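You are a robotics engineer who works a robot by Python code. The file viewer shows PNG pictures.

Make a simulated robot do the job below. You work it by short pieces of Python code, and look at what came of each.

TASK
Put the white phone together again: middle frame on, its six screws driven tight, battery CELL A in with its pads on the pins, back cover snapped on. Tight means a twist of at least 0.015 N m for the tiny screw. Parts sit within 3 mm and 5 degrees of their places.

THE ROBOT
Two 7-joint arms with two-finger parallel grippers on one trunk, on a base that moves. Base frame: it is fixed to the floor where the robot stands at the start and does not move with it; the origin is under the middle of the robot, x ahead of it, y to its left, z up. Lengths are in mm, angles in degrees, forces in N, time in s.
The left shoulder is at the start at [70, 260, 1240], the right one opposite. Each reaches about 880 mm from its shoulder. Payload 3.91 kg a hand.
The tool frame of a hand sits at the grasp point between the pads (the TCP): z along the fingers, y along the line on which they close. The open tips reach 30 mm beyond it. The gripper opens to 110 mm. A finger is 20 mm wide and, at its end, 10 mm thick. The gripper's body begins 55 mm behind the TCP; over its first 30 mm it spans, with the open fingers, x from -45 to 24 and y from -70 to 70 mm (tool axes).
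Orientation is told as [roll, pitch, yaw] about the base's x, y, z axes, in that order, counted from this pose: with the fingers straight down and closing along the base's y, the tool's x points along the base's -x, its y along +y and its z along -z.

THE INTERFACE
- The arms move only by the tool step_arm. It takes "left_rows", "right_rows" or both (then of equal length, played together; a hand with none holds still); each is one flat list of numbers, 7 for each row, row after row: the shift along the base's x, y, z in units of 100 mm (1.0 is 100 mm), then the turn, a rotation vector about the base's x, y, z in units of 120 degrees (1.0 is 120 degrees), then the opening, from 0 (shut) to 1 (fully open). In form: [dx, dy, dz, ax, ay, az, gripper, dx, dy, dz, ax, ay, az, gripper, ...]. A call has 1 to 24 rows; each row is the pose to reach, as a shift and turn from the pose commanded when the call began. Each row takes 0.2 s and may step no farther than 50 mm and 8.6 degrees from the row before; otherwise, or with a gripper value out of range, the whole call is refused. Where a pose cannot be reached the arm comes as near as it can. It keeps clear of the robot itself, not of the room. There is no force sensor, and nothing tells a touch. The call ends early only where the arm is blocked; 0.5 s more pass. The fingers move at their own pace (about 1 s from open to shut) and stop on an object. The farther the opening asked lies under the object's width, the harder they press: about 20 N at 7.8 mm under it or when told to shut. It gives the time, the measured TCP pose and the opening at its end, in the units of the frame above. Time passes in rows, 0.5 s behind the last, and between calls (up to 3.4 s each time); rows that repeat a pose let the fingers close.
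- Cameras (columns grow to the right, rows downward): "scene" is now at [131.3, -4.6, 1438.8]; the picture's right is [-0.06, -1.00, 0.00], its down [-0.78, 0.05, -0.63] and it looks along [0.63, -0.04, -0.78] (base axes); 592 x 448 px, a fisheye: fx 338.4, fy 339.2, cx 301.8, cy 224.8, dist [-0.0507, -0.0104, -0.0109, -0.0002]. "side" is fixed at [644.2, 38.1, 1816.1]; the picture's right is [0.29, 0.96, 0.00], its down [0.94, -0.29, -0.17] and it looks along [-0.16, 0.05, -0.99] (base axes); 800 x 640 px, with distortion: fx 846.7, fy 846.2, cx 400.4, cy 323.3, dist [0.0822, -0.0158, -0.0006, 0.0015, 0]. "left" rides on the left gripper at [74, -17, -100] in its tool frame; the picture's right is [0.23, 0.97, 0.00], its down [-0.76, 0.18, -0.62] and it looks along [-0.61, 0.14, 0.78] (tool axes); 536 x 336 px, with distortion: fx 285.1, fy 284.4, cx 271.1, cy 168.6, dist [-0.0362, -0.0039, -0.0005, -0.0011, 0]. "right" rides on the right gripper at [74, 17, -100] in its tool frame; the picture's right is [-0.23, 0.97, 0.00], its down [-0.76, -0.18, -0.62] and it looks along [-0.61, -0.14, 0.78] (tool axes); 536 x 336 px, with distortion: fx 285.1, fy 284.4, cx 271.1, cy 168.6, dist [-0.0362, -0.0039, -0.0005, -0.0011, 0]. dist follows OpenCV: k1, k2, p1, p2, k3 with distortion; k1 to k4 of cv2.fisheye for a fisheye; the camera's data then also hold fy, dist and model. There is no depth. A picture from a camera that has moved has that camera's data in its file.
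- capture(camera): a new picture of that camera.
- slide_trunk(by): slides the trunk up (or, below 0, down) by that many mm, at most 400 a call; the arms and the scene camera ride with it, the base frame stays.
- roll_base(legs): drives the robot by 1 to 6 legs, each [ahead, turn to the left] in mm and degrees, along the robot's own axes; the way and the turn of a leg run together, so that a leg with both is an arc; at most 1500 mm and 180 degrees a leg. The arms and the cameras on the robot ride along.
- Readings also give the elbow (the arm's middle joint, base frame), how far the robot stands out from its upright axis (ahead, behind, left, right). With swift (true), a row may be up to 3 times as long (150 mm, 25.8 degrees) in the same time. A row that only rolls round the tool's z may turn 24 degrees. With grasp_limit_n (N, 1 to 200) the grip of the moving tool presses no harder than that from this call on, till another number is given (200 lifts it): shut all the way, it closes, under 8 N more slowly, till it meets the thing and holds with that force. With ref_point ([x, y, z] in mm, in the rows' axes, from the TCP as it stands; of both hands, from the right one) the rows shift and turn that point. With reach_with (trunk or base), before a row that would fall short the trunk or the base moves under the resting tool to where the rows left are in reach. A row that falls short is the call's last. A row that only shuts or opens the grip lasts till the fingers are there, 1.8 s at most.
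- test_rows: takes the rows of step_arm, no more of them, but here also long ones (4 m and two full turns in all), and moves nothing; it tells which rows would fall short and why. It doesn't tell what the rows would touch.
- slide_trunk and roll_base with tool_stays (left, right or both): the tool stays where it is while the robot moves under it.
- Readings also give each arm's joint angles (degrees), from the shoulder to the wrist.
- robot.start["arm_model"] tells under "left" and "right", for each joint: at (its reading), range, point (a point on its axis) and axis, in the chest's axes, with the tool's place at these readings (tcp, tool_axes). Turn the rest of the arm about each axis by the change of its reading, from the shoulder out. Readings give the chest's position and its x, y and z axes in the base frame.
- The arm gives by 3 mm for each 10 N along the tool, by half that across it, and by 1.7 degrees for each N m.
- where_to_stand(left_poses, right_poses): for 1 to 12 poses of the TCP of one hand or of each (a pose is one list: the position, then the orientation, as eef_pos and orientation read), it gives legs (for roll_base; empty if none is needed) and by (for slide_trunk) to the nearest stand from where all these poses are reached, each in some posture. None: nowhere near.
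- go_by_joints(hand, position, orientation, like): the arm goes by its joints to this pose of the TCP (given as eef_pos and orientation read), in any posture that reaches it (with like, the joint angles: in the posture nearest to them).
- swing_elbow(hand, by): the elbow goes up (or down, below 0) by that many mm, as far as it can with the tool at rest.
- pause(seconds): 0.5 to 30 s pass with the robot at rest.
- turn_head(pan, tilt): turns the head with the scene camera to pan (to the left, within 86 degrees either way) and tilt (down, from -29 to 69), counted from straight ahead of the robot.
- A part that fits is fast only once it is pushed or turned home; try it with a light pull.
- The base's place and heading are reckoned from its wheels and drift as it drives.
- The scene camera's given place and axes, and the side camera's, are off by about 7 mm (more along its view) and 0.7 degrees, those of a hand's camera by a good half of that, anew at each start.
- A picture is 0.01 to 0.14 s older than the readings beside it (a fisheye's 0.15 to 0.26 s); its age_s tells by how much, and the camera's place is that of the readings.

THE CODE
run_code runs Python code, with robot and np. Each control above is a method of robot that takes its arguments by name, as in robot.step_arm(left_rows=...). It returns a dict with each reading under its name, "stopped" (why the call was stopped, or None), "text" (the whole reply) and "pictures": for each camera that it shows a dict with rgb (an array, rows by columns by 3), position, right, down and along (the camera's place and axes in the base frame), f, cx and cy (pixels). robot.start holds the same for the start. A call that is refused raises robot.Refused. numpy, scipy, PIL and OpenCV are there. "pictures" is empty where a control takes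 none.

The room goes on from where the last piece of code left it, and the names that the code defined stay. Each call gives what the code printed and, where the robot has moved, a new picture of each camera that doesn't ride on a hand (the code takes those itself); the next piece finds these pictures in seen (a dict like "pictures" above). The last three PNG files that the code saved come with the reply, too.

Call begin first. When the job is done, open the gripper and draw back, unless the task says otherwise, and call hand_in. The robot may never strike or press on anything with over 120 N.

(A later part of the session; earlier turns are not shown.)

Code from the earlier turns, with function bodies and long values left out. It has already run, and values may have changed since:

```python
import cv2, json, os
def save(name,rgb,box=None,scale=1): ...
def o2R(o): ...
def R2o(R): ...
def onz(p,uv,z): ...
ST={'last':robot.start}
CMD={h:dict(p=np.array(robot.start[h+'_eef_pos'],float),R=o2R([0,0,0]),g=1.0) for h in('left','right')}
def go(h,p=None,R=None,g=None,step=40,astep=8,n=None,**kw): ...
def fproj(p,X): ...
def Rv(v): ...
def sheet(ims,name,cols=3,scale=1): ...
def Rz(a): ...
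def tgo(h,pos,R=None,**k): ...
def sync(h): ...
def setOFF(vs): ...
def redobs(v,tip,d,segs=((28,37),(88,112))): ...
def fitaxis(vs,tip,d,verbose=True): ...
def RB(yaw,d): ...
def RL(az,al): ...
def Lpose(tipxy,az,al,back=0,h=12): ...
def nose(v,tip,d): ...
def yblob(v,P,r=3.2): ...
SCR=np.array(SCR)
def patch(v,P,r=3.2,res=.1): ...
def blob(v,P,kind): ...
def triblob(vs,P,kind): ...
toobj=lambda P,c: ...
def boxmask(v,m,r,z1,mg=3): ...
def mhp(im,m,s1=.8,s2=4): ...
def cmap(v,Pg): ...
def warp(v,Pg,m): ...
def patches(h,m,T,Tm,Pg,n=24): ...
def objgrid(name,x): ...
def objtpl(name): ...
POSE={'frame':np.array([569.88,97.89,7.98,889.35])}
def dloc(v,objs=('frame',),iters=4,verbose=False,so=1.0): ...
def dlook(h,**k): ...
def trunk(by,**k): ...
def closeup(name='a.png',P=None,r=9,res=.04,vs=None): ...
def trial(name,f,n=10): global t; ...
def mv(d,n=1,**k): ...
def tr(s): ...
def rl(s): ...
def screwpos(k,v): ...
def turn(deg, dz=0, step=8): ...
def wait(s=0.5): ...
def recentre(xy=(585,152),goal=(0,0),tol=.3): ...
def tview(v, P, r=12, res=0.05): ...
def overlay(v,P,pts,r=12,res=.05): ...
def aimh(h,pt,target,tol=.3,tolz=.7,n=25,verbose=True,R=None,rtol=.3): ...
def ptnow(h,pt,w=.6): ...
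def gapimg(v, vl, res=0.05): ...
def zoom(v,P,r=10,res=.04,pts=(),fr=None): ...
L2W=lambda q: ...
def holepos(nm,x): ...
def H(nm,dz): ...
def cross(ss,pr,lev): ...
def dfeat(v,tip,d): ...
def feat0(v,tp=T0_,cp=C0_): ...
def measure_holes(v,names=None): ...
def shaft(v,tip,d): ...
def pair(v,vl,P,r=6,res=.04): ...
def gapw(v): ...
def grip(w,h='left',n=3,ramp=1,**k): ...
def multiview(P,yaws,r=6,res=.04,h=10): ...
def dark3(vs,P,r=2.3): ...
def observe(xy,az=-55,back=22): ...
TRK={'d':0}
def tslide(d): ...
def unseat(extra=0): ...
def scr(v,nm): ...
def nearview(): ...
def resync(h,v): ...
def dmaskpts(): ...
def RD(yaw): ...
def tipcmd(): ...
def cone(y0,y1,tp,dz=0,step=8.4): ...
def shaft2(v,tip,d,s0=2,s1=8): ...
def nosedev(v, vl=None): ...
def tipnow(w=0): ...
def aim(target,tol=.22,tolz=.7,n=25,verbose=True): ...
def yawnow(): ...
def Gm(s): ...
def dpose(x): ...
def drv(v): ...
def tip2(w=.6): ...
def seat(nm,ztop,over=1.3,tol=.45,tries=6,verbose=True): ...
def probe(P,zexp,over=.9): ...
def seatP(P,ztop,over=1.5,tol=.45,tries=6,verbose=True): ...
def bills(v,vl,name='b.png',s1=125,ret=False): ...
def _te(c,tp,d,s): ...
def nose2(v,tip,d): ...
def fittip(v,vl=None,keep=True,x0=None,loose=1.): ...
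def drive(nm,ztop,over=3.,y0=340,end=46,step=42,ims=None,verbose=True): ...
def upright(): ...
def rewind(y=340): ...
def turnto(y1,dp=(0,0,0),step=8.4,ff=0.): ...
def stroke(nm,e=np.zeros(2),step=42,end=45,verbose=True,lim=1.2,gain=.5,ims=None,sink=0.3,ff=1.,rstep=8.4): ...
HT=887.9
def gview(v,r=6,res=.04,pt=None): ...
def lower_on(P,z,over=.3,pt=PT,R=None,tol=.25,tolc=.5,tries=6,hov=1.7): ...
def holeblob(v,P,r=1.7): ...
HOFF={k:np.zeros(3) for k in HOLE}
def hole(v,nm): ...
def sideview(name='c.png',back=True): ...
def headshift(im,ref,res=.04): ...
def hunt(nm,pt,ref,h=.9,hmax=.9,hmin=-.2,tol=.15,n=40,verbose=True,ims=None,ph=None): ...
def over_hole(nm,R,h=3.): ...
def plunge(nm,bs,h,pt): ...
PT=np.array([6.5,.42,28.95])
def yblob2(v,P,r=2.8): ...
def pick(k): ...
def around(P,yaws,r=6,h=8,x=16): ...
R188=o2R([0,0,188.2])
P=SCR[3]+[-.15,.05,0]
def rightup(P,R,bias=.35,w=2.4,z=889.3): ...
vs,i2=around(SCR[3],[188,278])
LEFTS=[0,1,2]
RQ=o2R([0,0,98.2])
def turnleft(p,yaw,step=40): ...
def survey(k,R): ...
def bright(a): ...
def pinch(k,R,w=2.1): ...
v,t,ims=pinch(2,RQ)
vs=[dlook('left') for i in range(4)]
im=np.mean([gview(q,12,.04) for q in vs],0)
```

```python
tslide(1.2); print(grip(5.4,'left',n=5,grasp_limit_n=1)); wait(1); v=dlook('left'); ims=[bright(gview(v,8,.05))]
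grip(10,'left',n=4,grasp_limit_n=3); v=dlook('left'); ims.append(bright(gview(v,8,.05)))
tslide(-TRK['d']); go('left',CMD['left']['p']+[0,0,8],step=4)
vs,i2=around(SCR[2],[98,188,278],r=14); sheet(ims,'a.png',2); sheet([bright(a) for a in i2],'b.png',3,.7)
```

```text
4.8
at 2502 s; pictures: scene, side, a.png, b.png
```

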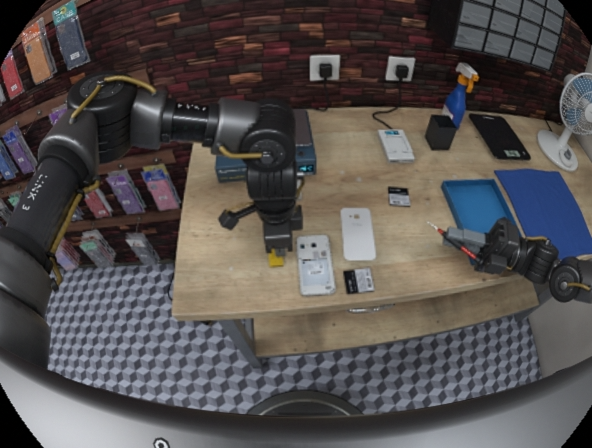

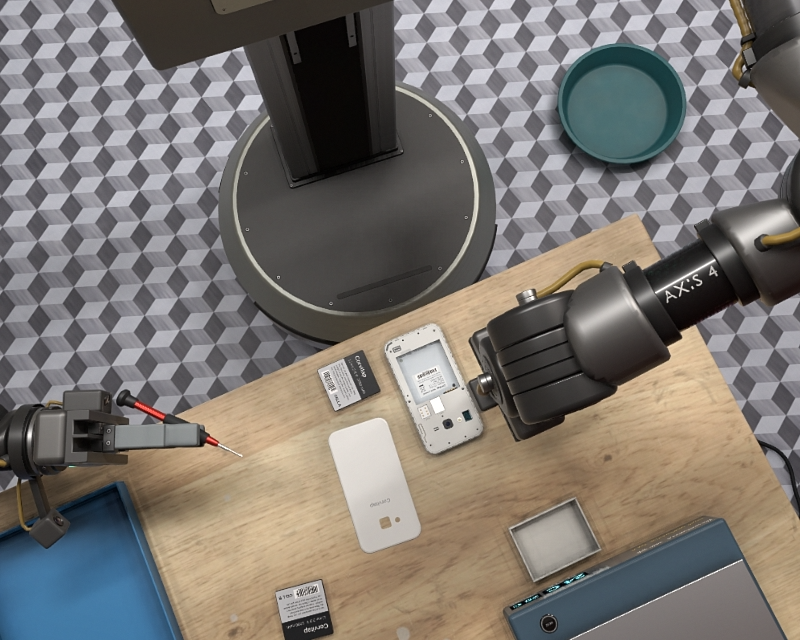

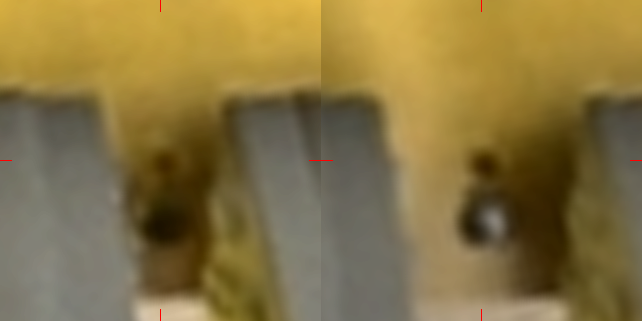

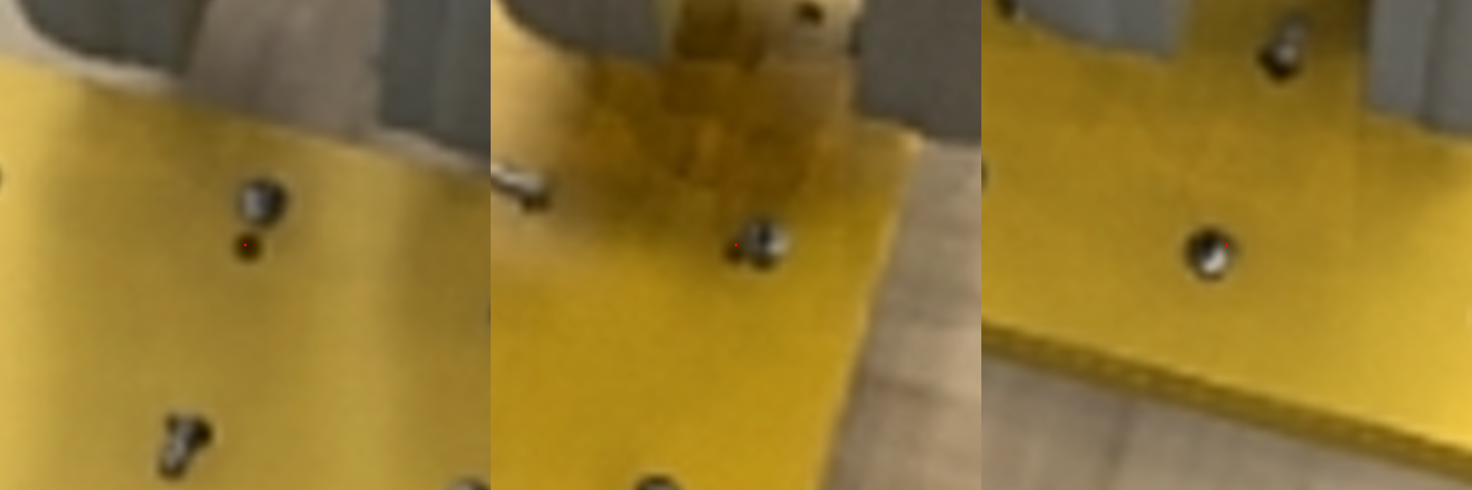

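```python
def upix(v,P,r,px,py,ppm):
    n=P-v['position'];n/=np.linalg.norm(n);e1=np.cross(n,[0,0,1.]);e1/=np.linalg.norm(e1);e2=np.cross(n,e1)
    q=P+e1*(px/ppm-r)+e2*(py/ppm-r);d=q-v['position'];return v['position'],d/np.linalg.norm(d)
def trirays(rs):
    A=sum(np.eye(3)-np.outer(d,d) for o,d in rs);b=sum((np.eye(3)-np.outer(d,d))@o for o,d in rs);x=np.linalg.solve(A,b)
    return x,[round(float(np.linalg.norm(np.cross(x-o,d))),2) for o,d in rs]
def rayz(r,z): return r[0]+r[1]*(z-r[0][2])/r[1][2]
HD,res=trirays([upix(vs[i],SCR[2],14,*p,17.5) for i,p in enumerate([(262,203),(274,243),(231,254)])]);print('head',HD,res)
hl=[rayz(upix(vs[i],SCR[2],14,*p,17.5),887.9) for i,p in enumerate([(248,246),(248,253)])];print('hole',hl)
ax=HD-np.r_[np.mean(hl,0)[:2],887.6];print(ax,np.linalg.norm(ax),np.degrees(np.arctan2(ax[1],ax[0])),np.degrees(np.arctan2(np.hypot(*ax[:2]),ax[2])))
print('lying',trirays([upix(vs[0],SCR[2],14,190,430,17.5),upix(vs[2],SCR[2],14,300,60,17.5)]),trirays([upix(vs[0],SCR[2],14,172,470,17.5),upix(vs[2],SCR[2],14,317,22,17.5)]))
def RT(yaw,a): return o2R([0,0,yaw])@Rv([0,a,0])
az=np.degrees(np.arctan2(ax[1],ax[0]))
for a in (-33,33): print(a,RT(az+180,a)[:,2],RT(az+180,a)[:,0])
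```

```text
head [589.64 188.58 890.68] [0.08, 0.04, 0.1]
hole [array([589.58, 186.96, 887.9 ]), array([589.69, 187.05, 887.9 ])]
[0.   1.57 3.08] 3.459571955570706 89.83980639900386 27.04941240396163
lying (array([591.29, 175.01, 889.09]), [0.11, 0.11]) (array([591.37, 172.42, 889.3 ]), [0.15, 0.15])
-33 [-0.   -0.54 -0.84] [ 0.    0.84 -0.54]
33 [ 0.    0.54 -0.84] [0.   0.84 0.54]
at 2502 s; pictures: none, as the robot has not moved
```

```python
R27=RT(270,-27);PH2=np.array([7.,.42,28.05])
grip(6.0,'left',n=4)
print(tgo('left',HD+[0,0,16]-R27@PH2,R27))
v,t=aimh('left',PH2,HD+[0,0,7],tol=.8,tolz=1,R=R27,rtol=.5,n=5); print(v['cnt'],v['sd'][:3])
def mark(im,v,P,pt,r,res=.04,col=(0,0,255)):
    C=v['p']+v['R']@pt;n=C-v['position'];D=np.linalg.norm(n);n/=D;e1=v['R'][:,1]-n*(n@v['R'][:,1]);e1/=np.linalg.norm(e1);e2=np.cross(n,e1)
    w=P-v['position'];w=w*D/(w@n)-n*D;im=np.ascontiguousarray(im);cv2.circle(im,(int(round((w@e1+r)/res)),int(round((w@e2+r)/res))),2,col,-1);return im
ims=[mark(bright(gview(v,8,.04,PH2)),v,HD,PH2,8)]
v,t=aimh('left',PH2,HD+[0,0,2.5],tol=.3,tolz=.6,n=20); ims.append(mark(bright(gview(v,8,.04,PH2)),v,HD,PH2,8))
tslide(HD[2]-1.3-t[2]); v,t=ptnow('left',PH2); print('head in tool',v['R'].T@(HD-v['p']),t-HD); ims.append(mark(bright(gview(v,8,.04,PH2)),v,HD,PH2,8))
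sheet(ims,'a.png',3,1.2); save('b.png',v['rgb'],None,1.6)
```

```text
True
aim left 2 [589.88 187.87 898.38] err [-0.24  0.71 -0.69] [-0.13  0.1  -0.32]
[213, 13] [0.02 0.03 0.01]
aim left 10 [589.83 188.59 892.72] err [-0.19 -0.01  0.46] [0. 0. 0.]
head in tool [ 6.93  0.1  27.66] [ 0.33 -0.11 -0.37]
at 2519 s; pictures: scene, side, a.png, b.png
```

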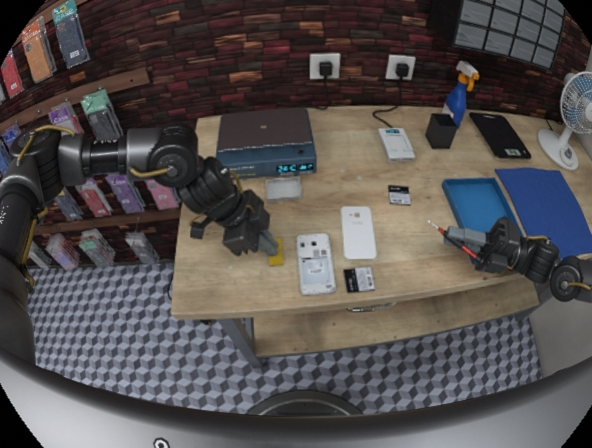

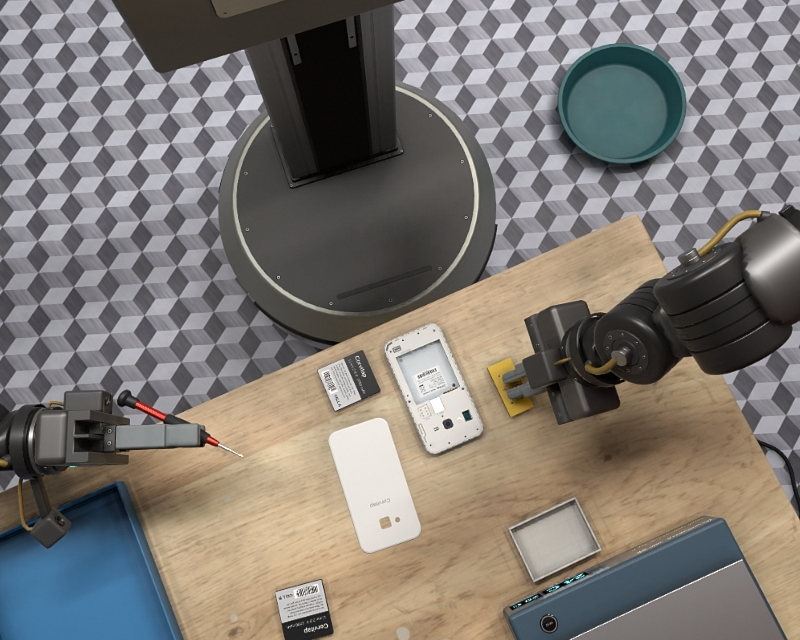

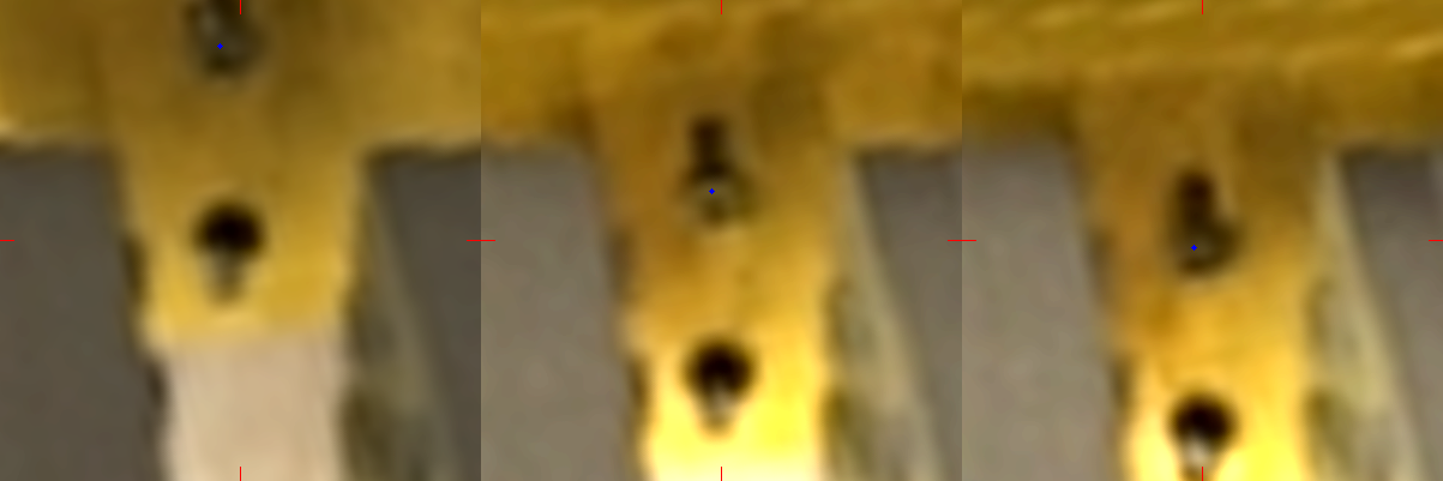

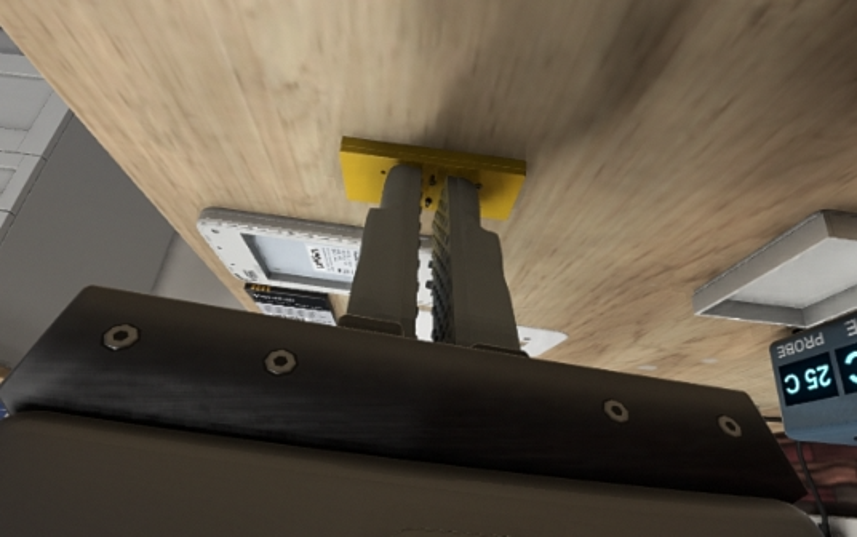

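```python
tslide(-.9); v,t=ptnow('left',PH2); print(v['R'].T@(HD-v['p'])); ims=[bright(gview(v,6,.04,PH2))]
print('pinch',grip(2.3,'left',n=5,grasp_limit_n=3)); v,t=ptnow('left',PH2); print(v['R'].T@(HD-v['p'])); ims.append(bright(gview(v,6,.04,PH2)))
sheet(ims,'a.png',2,1.4)
```

```text
[ 6.93  0.08 27.66]
pinch 2.7
[ 7.72 -0.41 27.28]
at 2523 s; pictures: scene, side, a.png
```

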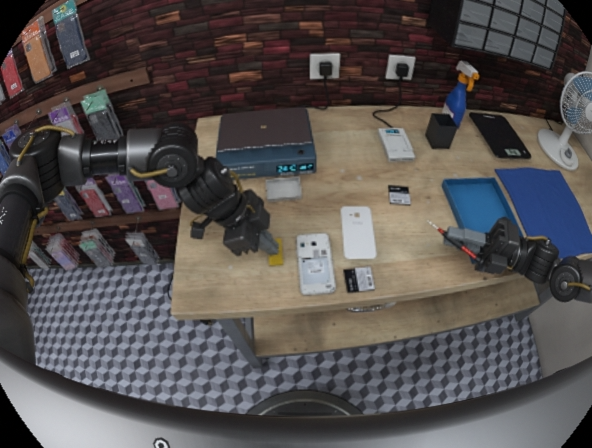

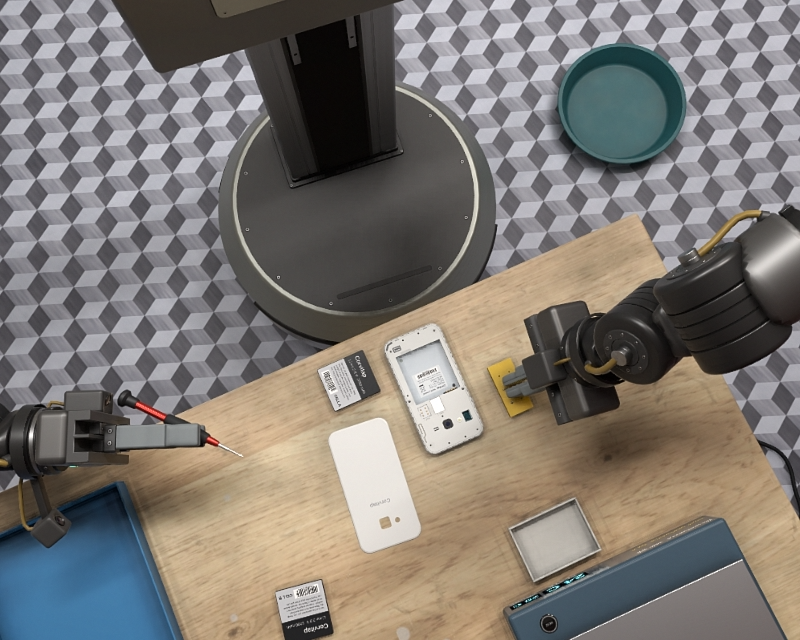

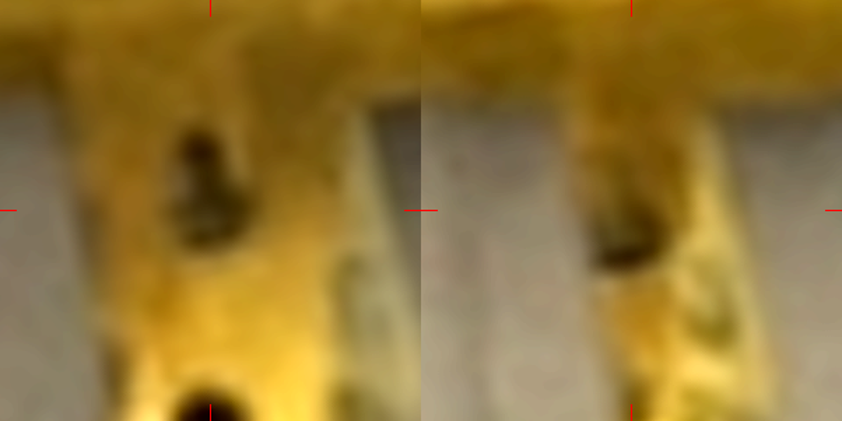

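```python
ims=[bright(gview(v,6,.04,PH2))]
tslide(3.2); v,t=ptnow('left',PH2); print(v['R'].T@(HD-v['p']),ST['last']['left_width']); ims.append(bright(gview(v,6,.04,PH2)))
tslide(4); v,t=ptnow('left',PH2); print(v['R'].T@(HD-v['p']),ST['last']['left_width']); ims.append(bright(gview(v,6,.04,PH2)))
sheet(ims,'a.png',3,1.4)
```

```text
[ 7.8   0.43 28.99] 2.7
[ 9.78  0.1  32.27] 2.7
at 2526 s; pictures: scene, side, a.png
```

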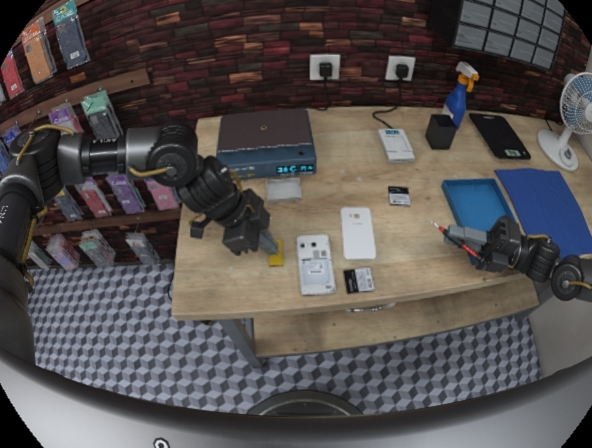

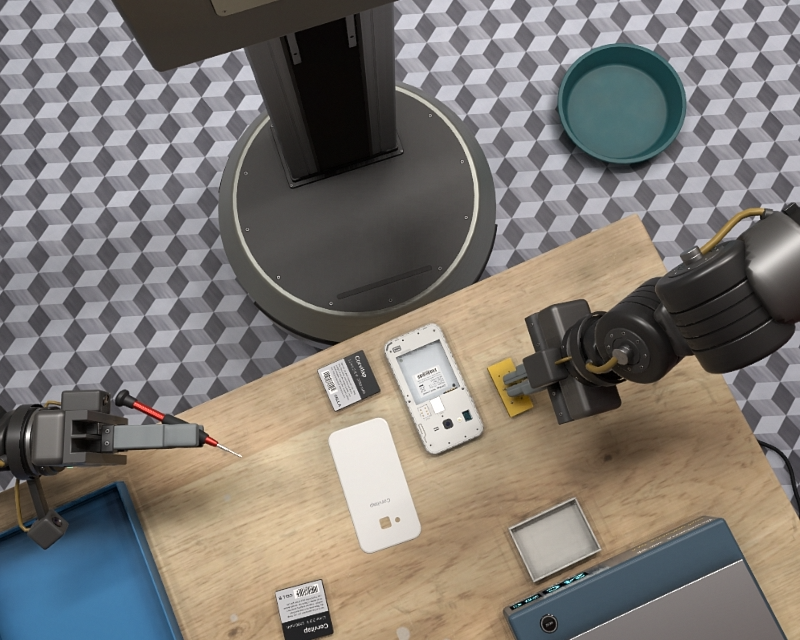

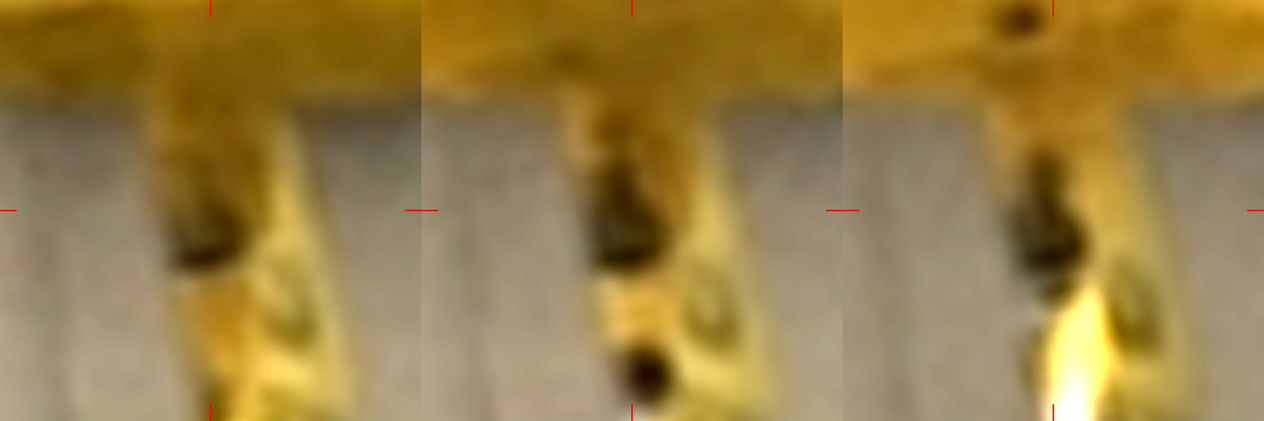

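```python
PH=np.array([6.6,.33,27.7]); vl,vr=sideview()
```

```text
at 2539 s; pictures: scene, side, c.png
```

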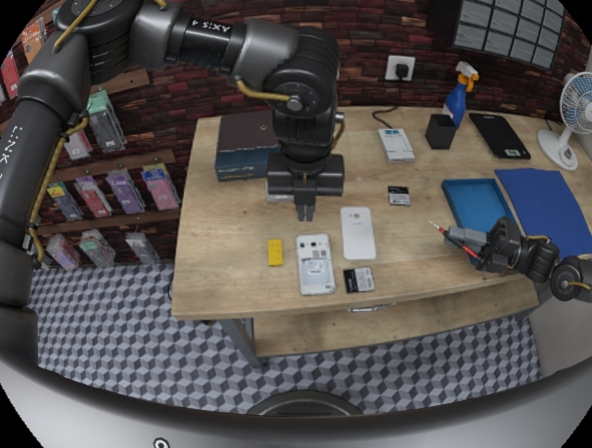

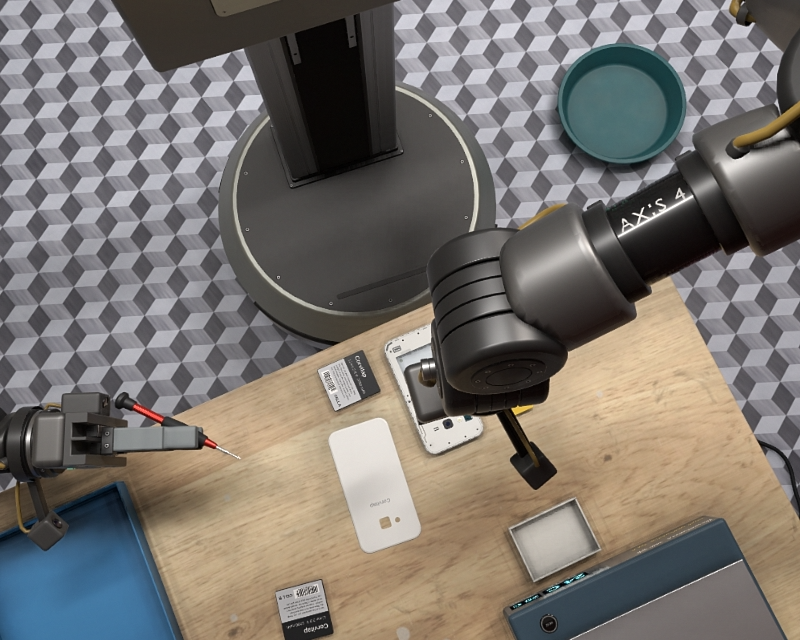

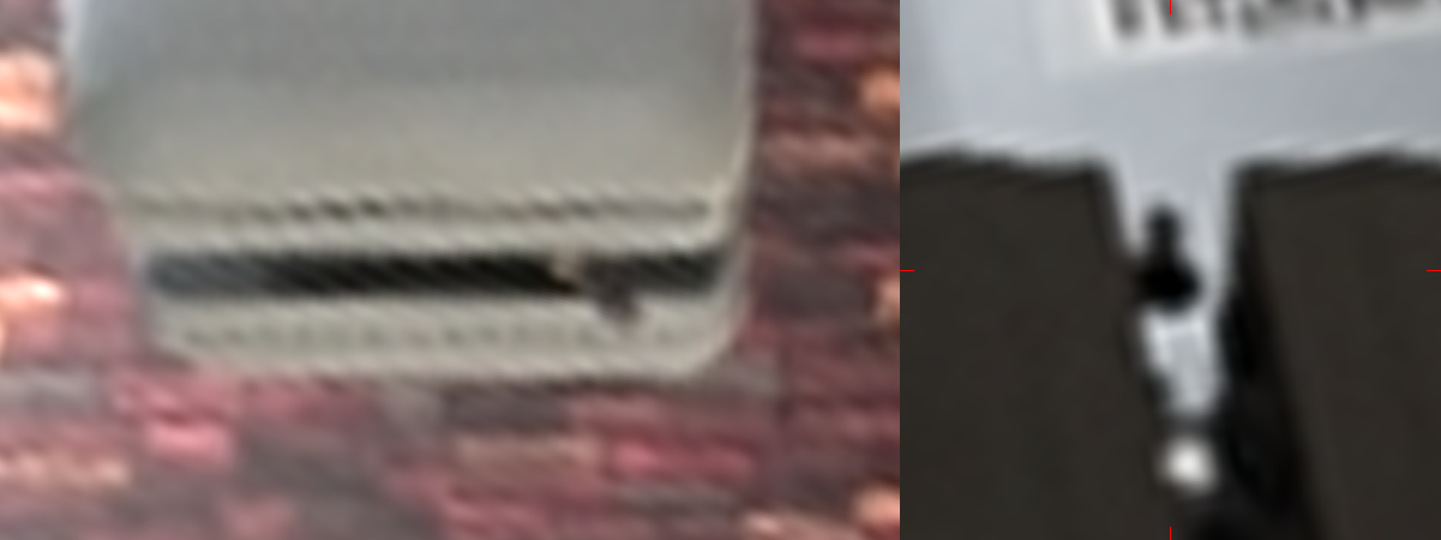

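```python
PH=np.array([6.15,.3,27.3]);PS=np.array([7.5,.3,30.3]);RM=o2R([0,0,277.])
HOFF['TR']=RM@[.25,0,0]
v,t=over_hole('TR',RM); ref=gview(v,4,.04,PH); ims=[]
Hh=hole(v,'TR');print(Hh,holeblob(v,Hh),v['cnt'])
v,t,log,bs=hunt('TR',PS,ref,h=1.1,hmax=1.2,tol=.2,ims=ims); sheet([bright(a) for a in ims[-16:]],'a.png',8)
```

```text
aim left 2 [627.66  79.06 895.58] err [-0.05 -0.11 -0.04] [-0.05 -0.11 -0.05]
aim left 3 [627.39  78.58 891.78] err [ 0.23  0.38 -0.24] [0. 0. 0.]
[627.62  78.96 888.54] (array([627.56,  78.87, 888.54]), np.float64(0.4290573089700996)) [102, 29]
[[-0.24 -0.21  3.27 -0.04  0.12  0.86]
 [-0.56 -0.1   1.07 -0.08  0.16  0.85]
 [-0.47 -0.04  1.11 -0.08  0.16  0.85]
 [-0.18 -0.32  0.34 -0.04  0.2   0.9 ]
 [-0.4  -0.11  1.46 -0.04  0.08  0.86]
 [ 0.39  0.17  0.28 -0.04  0.16  0.84]
 [ 0.1   0.32  1.12 -0.04  0.12  0.88]
 [-0.19  0.45  1.96 -0.08  0.12  0.86]
 [-0.39 -0.45  1.74 -0.04  0.08  0.88]
 [ 0.28  0.84  2.57 -0.04  0.12  0.86]
 [-0.19  0.02  2.2  -0.04  0.08  0.84]
 [-0.49  0.17  3.03  0.    0.08  0.92]
 [ 0.26  0.4   1.85 -0.04  0.08  0.89]
 [ 0.21  0.39  1.87  0.    0.04  0.96]
 [ 0.88 -0.22  1.56  0.    0.12  0.95]
 [ 0.55 -0.13  2.33 -0.04  0.08  0.86]
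 [ 0.26 -0.03  1.13 -0.08  0.12  0.86]
 [ 0.34  0.12  2.25 -0.04  0.08  0.85]
 [ 0.07 -0.81  1.06 -0.08  0.16  0.85]
 [-0.21 -0.66  1.9  -0.04  0.08  0.84]
 [ 0.55 -0.42  0.73 -0.04  0.16  0.83]
 [ 0.43 -1.25  1.56  0.    0.16  0.89]
 [ 1.1  -0.02  1.38  0.    0.16  0.85]
 [ 1.09 -0.02  1.39  0.    0.2   0.85]
 [ 0.69  0.27  0.22 -0.04  0.28  0.76]
 [ 0.58 -0.55  1.05 -0.04  0.24  0.8 ]
 [-1.12 -0.31  0.78 -0.08  0.16  0.79]
 [-0.47  0.17  1.43 -0.04  0.16  0.8 ]
 [-0.81  0.37  0.26 -0.08  0.16  0.8 ]
 [-0.62 -0.    1.39 -0.04  0.16  0.8 ]
 [-0.66 -0.02  1.33 -0.04  0.12  0.8 ]
 [ 0.14  0.26  0.18  0.    0.16  0.82]
 [-0.14  0.4   1.   -0.04  0.16  0.86]
 [-0.91 -0.18  0.53 -0.04  0.16  0.76]
 [ 0.23  0.03  0.6  -0.08  0.2   0.79]
 [-0.06  0.16  1.41 -0.04  0.16  0.84]
 [ 0.74  0.44  2.26 -0.04  0.12  0.83]
 [ 0.38 -0.44  2.88  0.    0.12  0.83]
 [ 0.02 -0.34  1.74  0.    0.04  0.87]
 [ 0.11 -0.28  1.75 -0.04  0.12  0.85]
 [-0.27  0.8   1.55 -0.04  0.16  0.83]]
at 2594 s; pictures: scene, side, a.png
```

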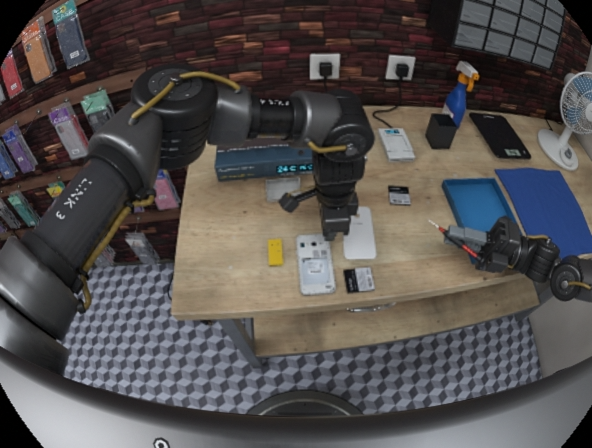

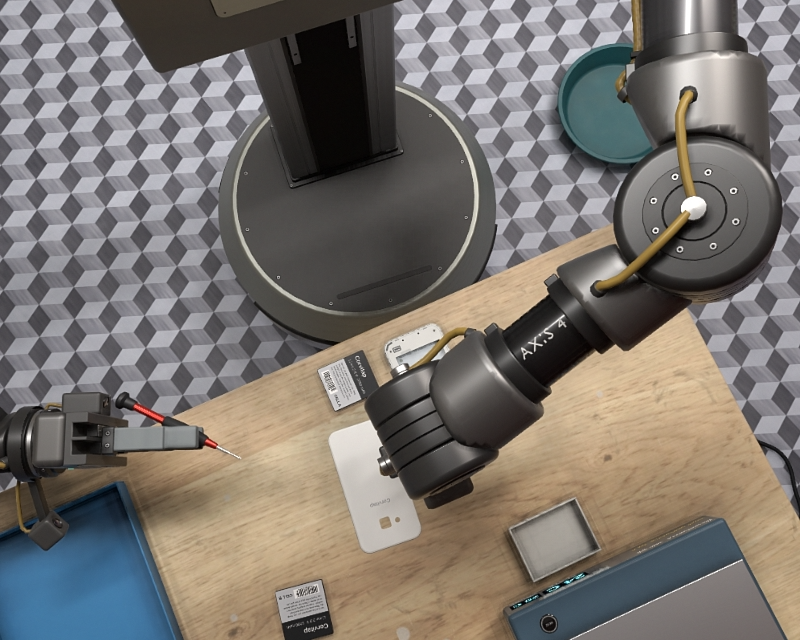

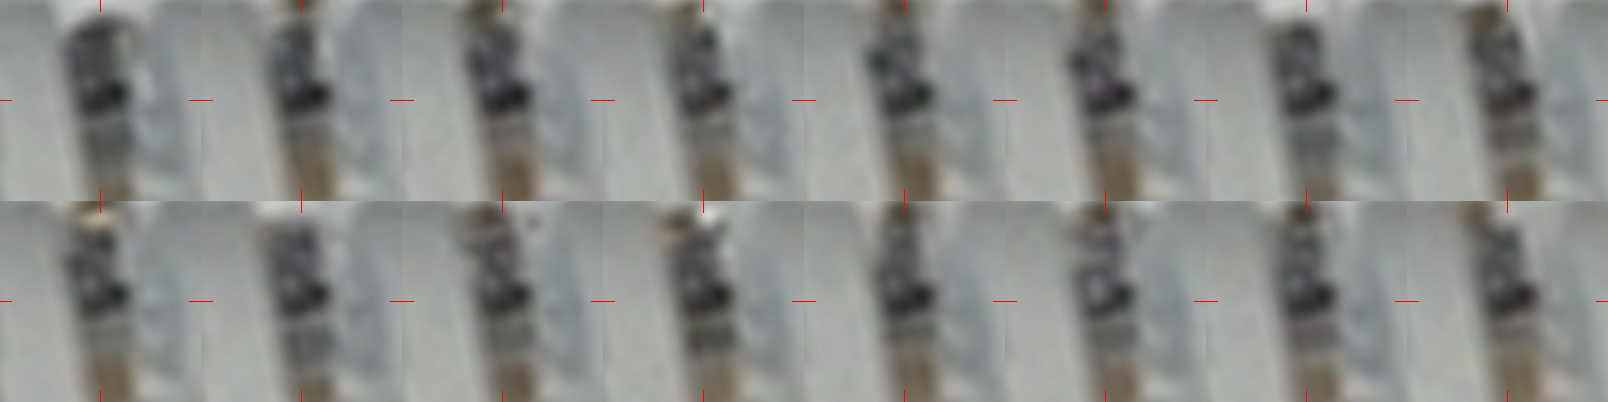

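```python
BL_=np.median(bs,0); print(BL_,bs.std(0))
def put(nm,dx,h,pt=None,dy=0.,n=1,r=5):
    pt=PS if pt is None else pt
    v=LASTV['v'];g_=hole(v,nm)+CMD['left']['R']@[dx,dy,0]*[1,1,0]+[0,0,h]
    go('left',g_+BL_,n=n); v,t=ptnow('left',pt); LASTV['v']=v;POSE['frame']=v['obj']['frame'].copy()
    e=v['R'].T@(t-hole(v,nm))*[1,1,-1]; print('put',dx,h,'->',e,v['obj']['frame'][:3],ST['last']['left_width'])
    return e,mark(bright(gview(v,r,.04,PH)),v,hole(v,nm),PH,r)
LASTV={'v':v}; ims=[]
for k in range(8):
    e,im=put('TR',-.15,.9); 
    if np.hypot(e[0]+.15,e[1])<.45 and e[2]<1.3: break
ims.append(im)
e,im=put('TR',-.15,-.8); ims.append(im)
sheet(ims,'a.png',2,1.6)
```

```text
[-0.62 -8.54 30.27] [0.45 0.6  0.61]
put -0.15 0.9 -> [0.61 0.07 0.37] [568.1   98.86   6.98] 2.6
put -0.15 0.9 -> [0.54 0.03 0.39] [568.1   98.85   6.97] 2.6
put -0.15 0.9 -> [0.56 0.05 0.38] [568.1   98.88   6.96] 2.6
put -0.15 0.9 -> [0.56 0.05 0.38] [568.1   98.86   6.97] 2.6
put -0.15 0.9 -> [0.56 0.04 0.39] [568.09  98.84   6.98] 2.6
put -0.15 0.9 -> [0.56 0.04 0.38] [568.09  98.84   6.97] 2.6
put -0.15 0.9 -> [0.55 0.05 0.38] [568.1   98.85   6.97] 2.6
put -0.15 0.9 -> [0.57 0.05 0.38] [568.1   98.86   6.97] 2.6
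put -0.15 -0.8 -> [ 0.37  0.24 -0.28] [568.11  98.84   6.97] 2.4
at 2602 s; pictures: scene, side, a.png
```

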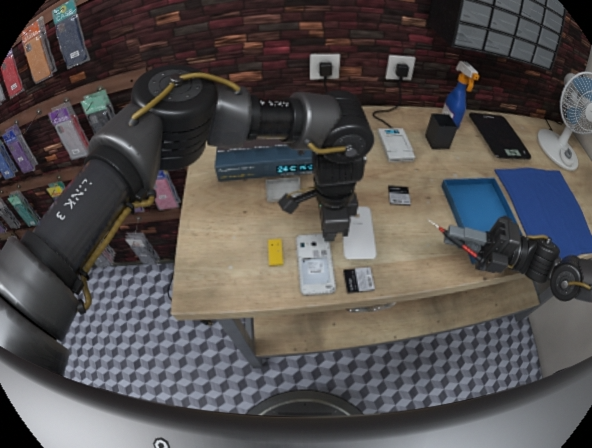

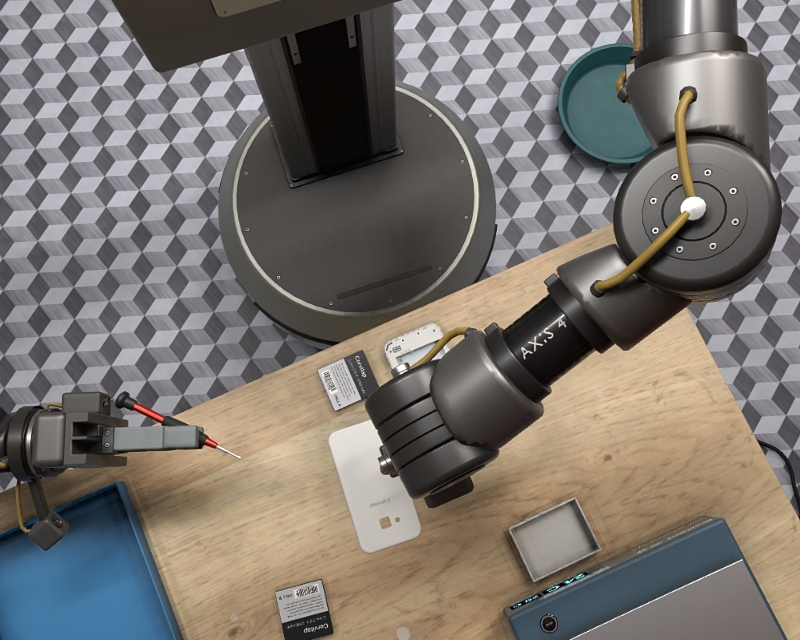

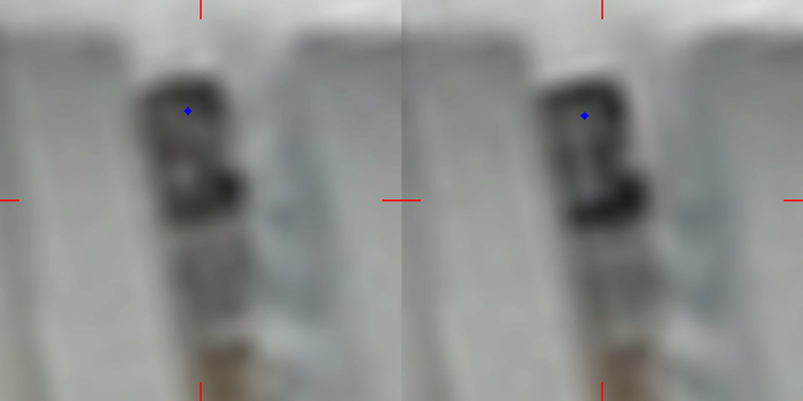

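```python
go('left',CMD['left']['p']+[0,0,3],step=1.5); go('left',CMD['left']['p']+[0,0,5],step=3)
def ph2w(u,vv,z,x=None):
    x=POSE['frame'] if x is None else x; return np.r_[x[:2]+(Rz(x[2])@[u,vv,0])[:2],z]
def w2ph(P,x=None):
    x=POSE['frame'] if x is None else x; return Rz(-x[2])@(np.array(P)-[x[0],x[1],0])
def phortho(v,u0,u1,v0,v1,z=889.35,res=.1,x=None,gridstep=5):
    x=v['obj']['frame'] if x is None else x;us=np.arange(u0,u1,res);vs_=np.arange(v1,v0,-res);U,W=np.meshgrid(us,vs_)
    P=np.stack([U,W,0*U+z],-1).reshape(-1,3)@Rz(x[2]).T+[x[0],x[1],0];uv=fproj(v,P).reshape(*U.shape,2).astype(np.float32)
    im=cv2.remap(v['rgb'],uv[...,0],uv[...,1],cv2.INTER_CUBIC).copy()
    if gridstep:
        for a in np.arange(np.ceil(u0/gridstep)*gridstep,u1,gridstep):
            for b in np.arange(np.ceil(v0/gridstep)*gridstep,v1,gridstep):
                cv2.circle(im,(int(round((a-u0)/res)),int(round((v1-b)/res))),2 if (a==0 or b==0) else 1,(255,0,0),-1)
    return im
tgo('left',ph2w(-25,14,895)-RM@PS,RM,step=15); v,t=ptnow('left',PS); print(ST['last']['left_width'],v['cnt'],v['obj']['frame'])
save('a.png',phortho(v,-55,15,15,40,res=.05)); save('b.png',bright(gview(v,5,.04,PH)),None,1.6)
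```

```text
2.5 [131, 35] [568.25  98.87   6.89 889.35]
at 2607 s; pictures: scene, side, a.png, b.png
```

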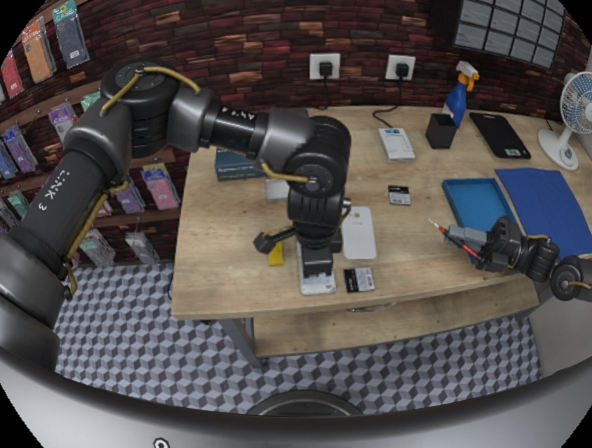

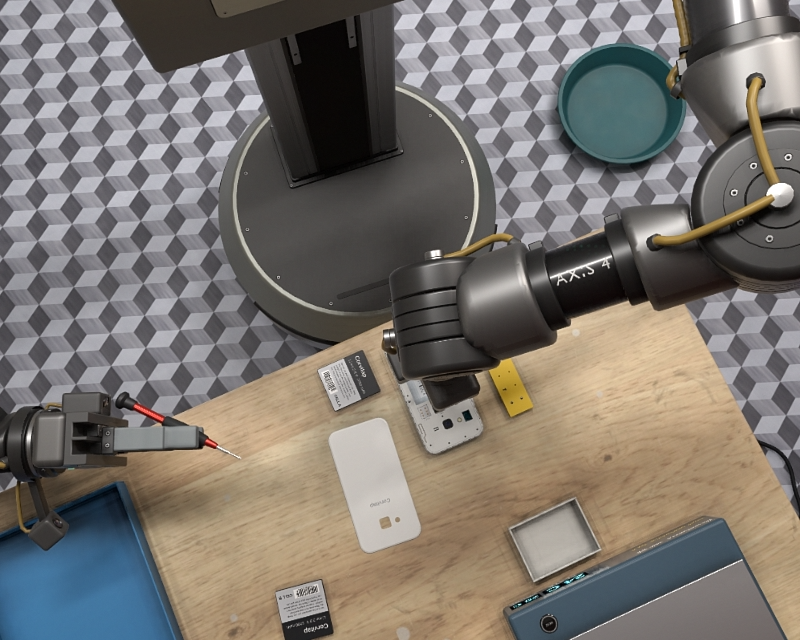

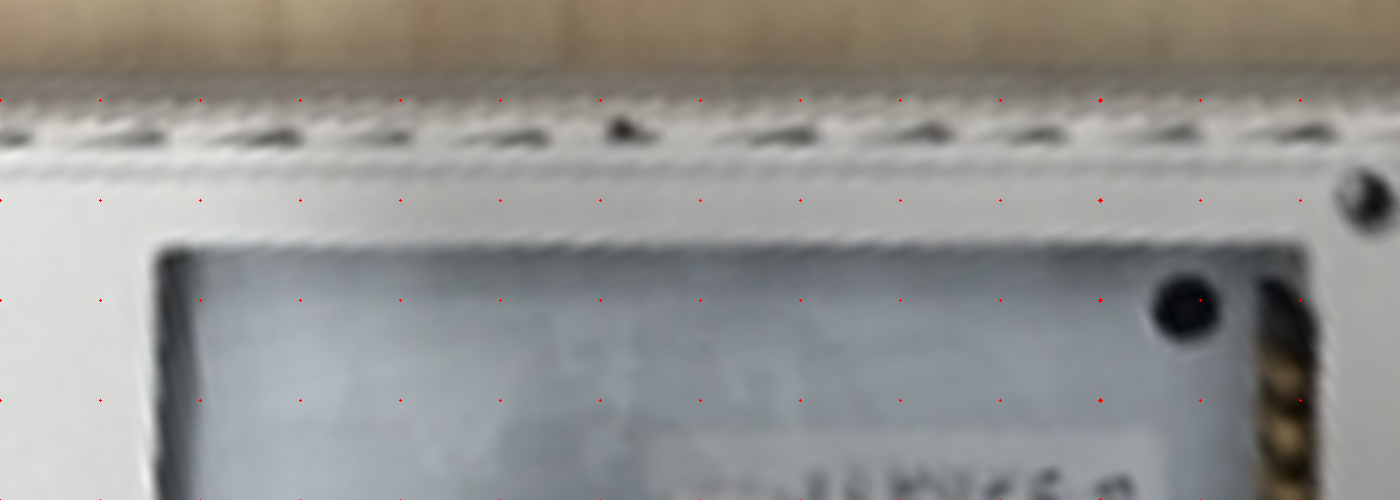

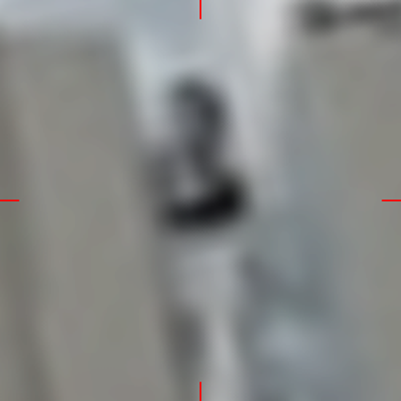

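```python
PF=np.array([5.95,.3,28.95]);BSS=[]
def wallstep(D,g_,first=False):
    v=LASTV['v'];tg=ph2w(-25,27.6-D,889.35+g_,v['obj']['frame'])
    go('left',tg+np.median(BSS[-8:],0),step=3); v,t=ptnow('left',PF); LASTV['v']=v;POSE['frame']=v['obj']['frame'].copy()
    q=w2ph(t);
    if q[2]>889.5: BSS.append(CMD['left']['p']-t)
    print('D',round(27.6-q[1],2),'g',round(q[2]-889.35,2),v['obj']['frame'][:3],ST['last']['left_width'])
    return bright(gview(v,5,.04,PH))
v,t=ptnow('left',PF);LASTV['v']=v;BSS.append(CMD['left']['p']-t);ims=[]
for D,g_ in ((8,2.5),(7,1.),(6,.8),(5,.8),(4,.8),(2.9,.8),(2.1,.8)): ims.append(wallstep(D,g_))
sheet(ims[-5:],'a.png',5,1.2)
```

```text
D 7.95 g 0.9 [568.25  98.78   6.89] 2.5
D 7.33 g -0.25 [568.26  98.81   6.89] 2.5
D 6.26 g -0.39 [568.26  98.83   6.86] 2.5
D 5.47 g -0.53 [568.27  98.81   6.87] 2.5
D 4.67 g -0.69 [568.26  98.78   6.89] 2.5
D 4.25 g -0.96 [567.89 100.42   6.04] 2.5
D 4.14 g 0.18 [567.61 102.06   5.19] 2.5
at 2616 s; pictures: scene, side, a.png
```

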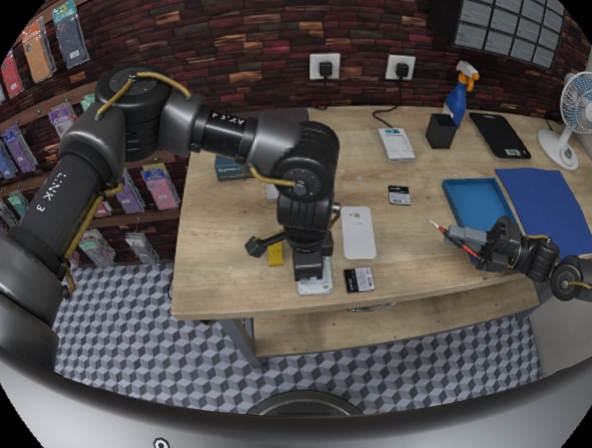

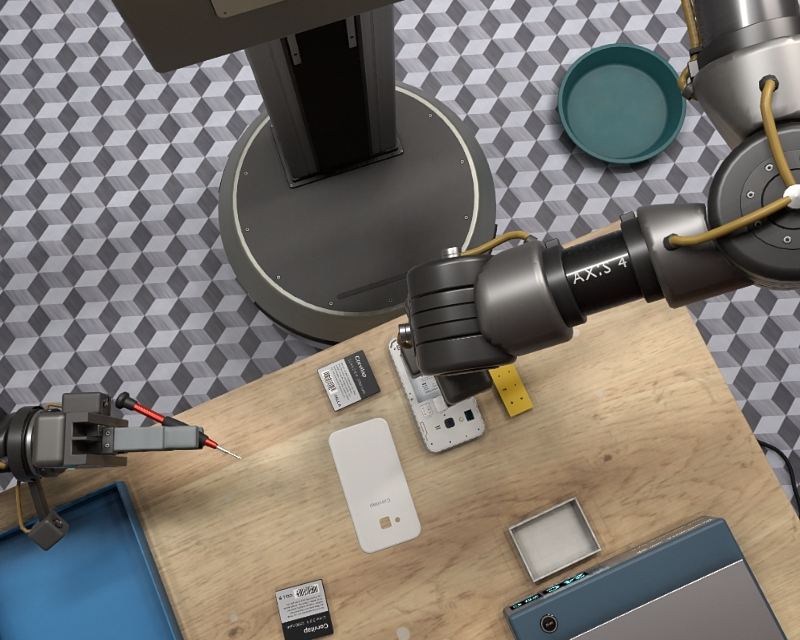

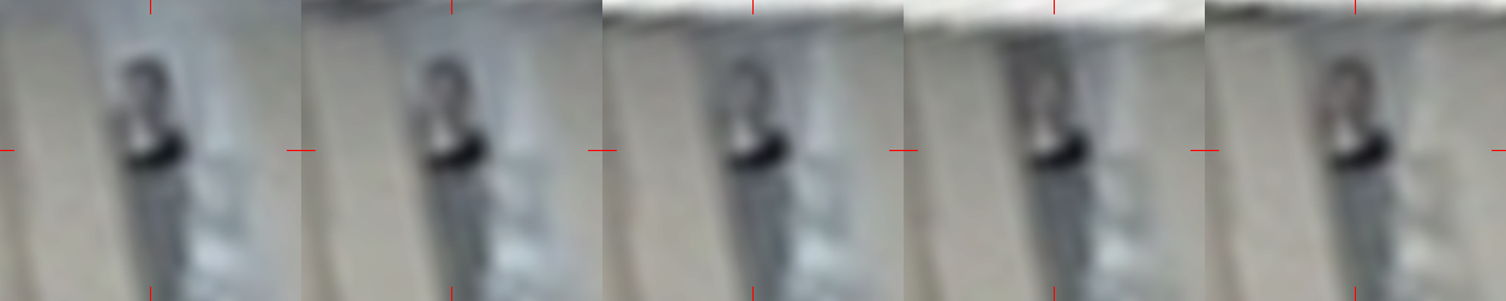

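```python
go('left',CMD['left']['p']-RM[:,0]*2+[0,0,2.5],step=2); v,t=ptnow('left',PF); LASTV['v']=v; POSE['frame']=v['obj']['frame'].copy()
RM=o2R([0,0,270+POSE['frame'][2]]); BSS=[]
def wallstep(D,g_,verbose=True):
    v=LASTV['v'];tg=ph2w(-25,27.6-D,889.35+g_,v['obj']['frame'])
    go('left',tg+np.mean(BSS[-6:],0),RM,step=3); v,t=ptnow('left',PF); LASTV['v']=v;POSE['frame']=v['obj']['frame'].copy()
    q=w2ph(t);D1,g1=27.6-q[1],q[2]-889.35
    if g1>.15 or D1>4.5: BSS.append(CMD['left']['p']-t)
    if verbose: print('D',round(D1,2),'g',round(g1,2),v['obj']['frame'][:3],ST['last']['left_width'])
    return D1,g1,bright(gview(v,5,.04,PH))
BSS.append(CMD['left']['p']-t); ims=[]
for D,g_ in ((7,2.5),(6,2.5),(5,2.2),(4,2.0),(3.6,1.1),(2.8,.8),(2.1,.8)): ims.append(wallstep(D,g_)[2])
sheet(ims[-5:],'a.png',5,1.2)
```

```text
D 6.92 g 2.18 [567.61 102.32   4.99] 2.5
D 6.16 g 3.03 [567.59 102.31   5.  ] 2.5
D 4.34 g 1.86 [567.6  102.32   4.98] 2.5
D 4.45 g 1.89 [567.6  102.3    4.98] 2.5
D 4.67 g 0.75 [567.6  102.32   5.  ] 2.5
D 3.28 g 0.39 [567.6  102.28   5.  ] 2.5
D 2.65 g 0.27 [567.63 102.24   5.  ] 2.5
at 2625 s; pictures: scene, side, a.png
```

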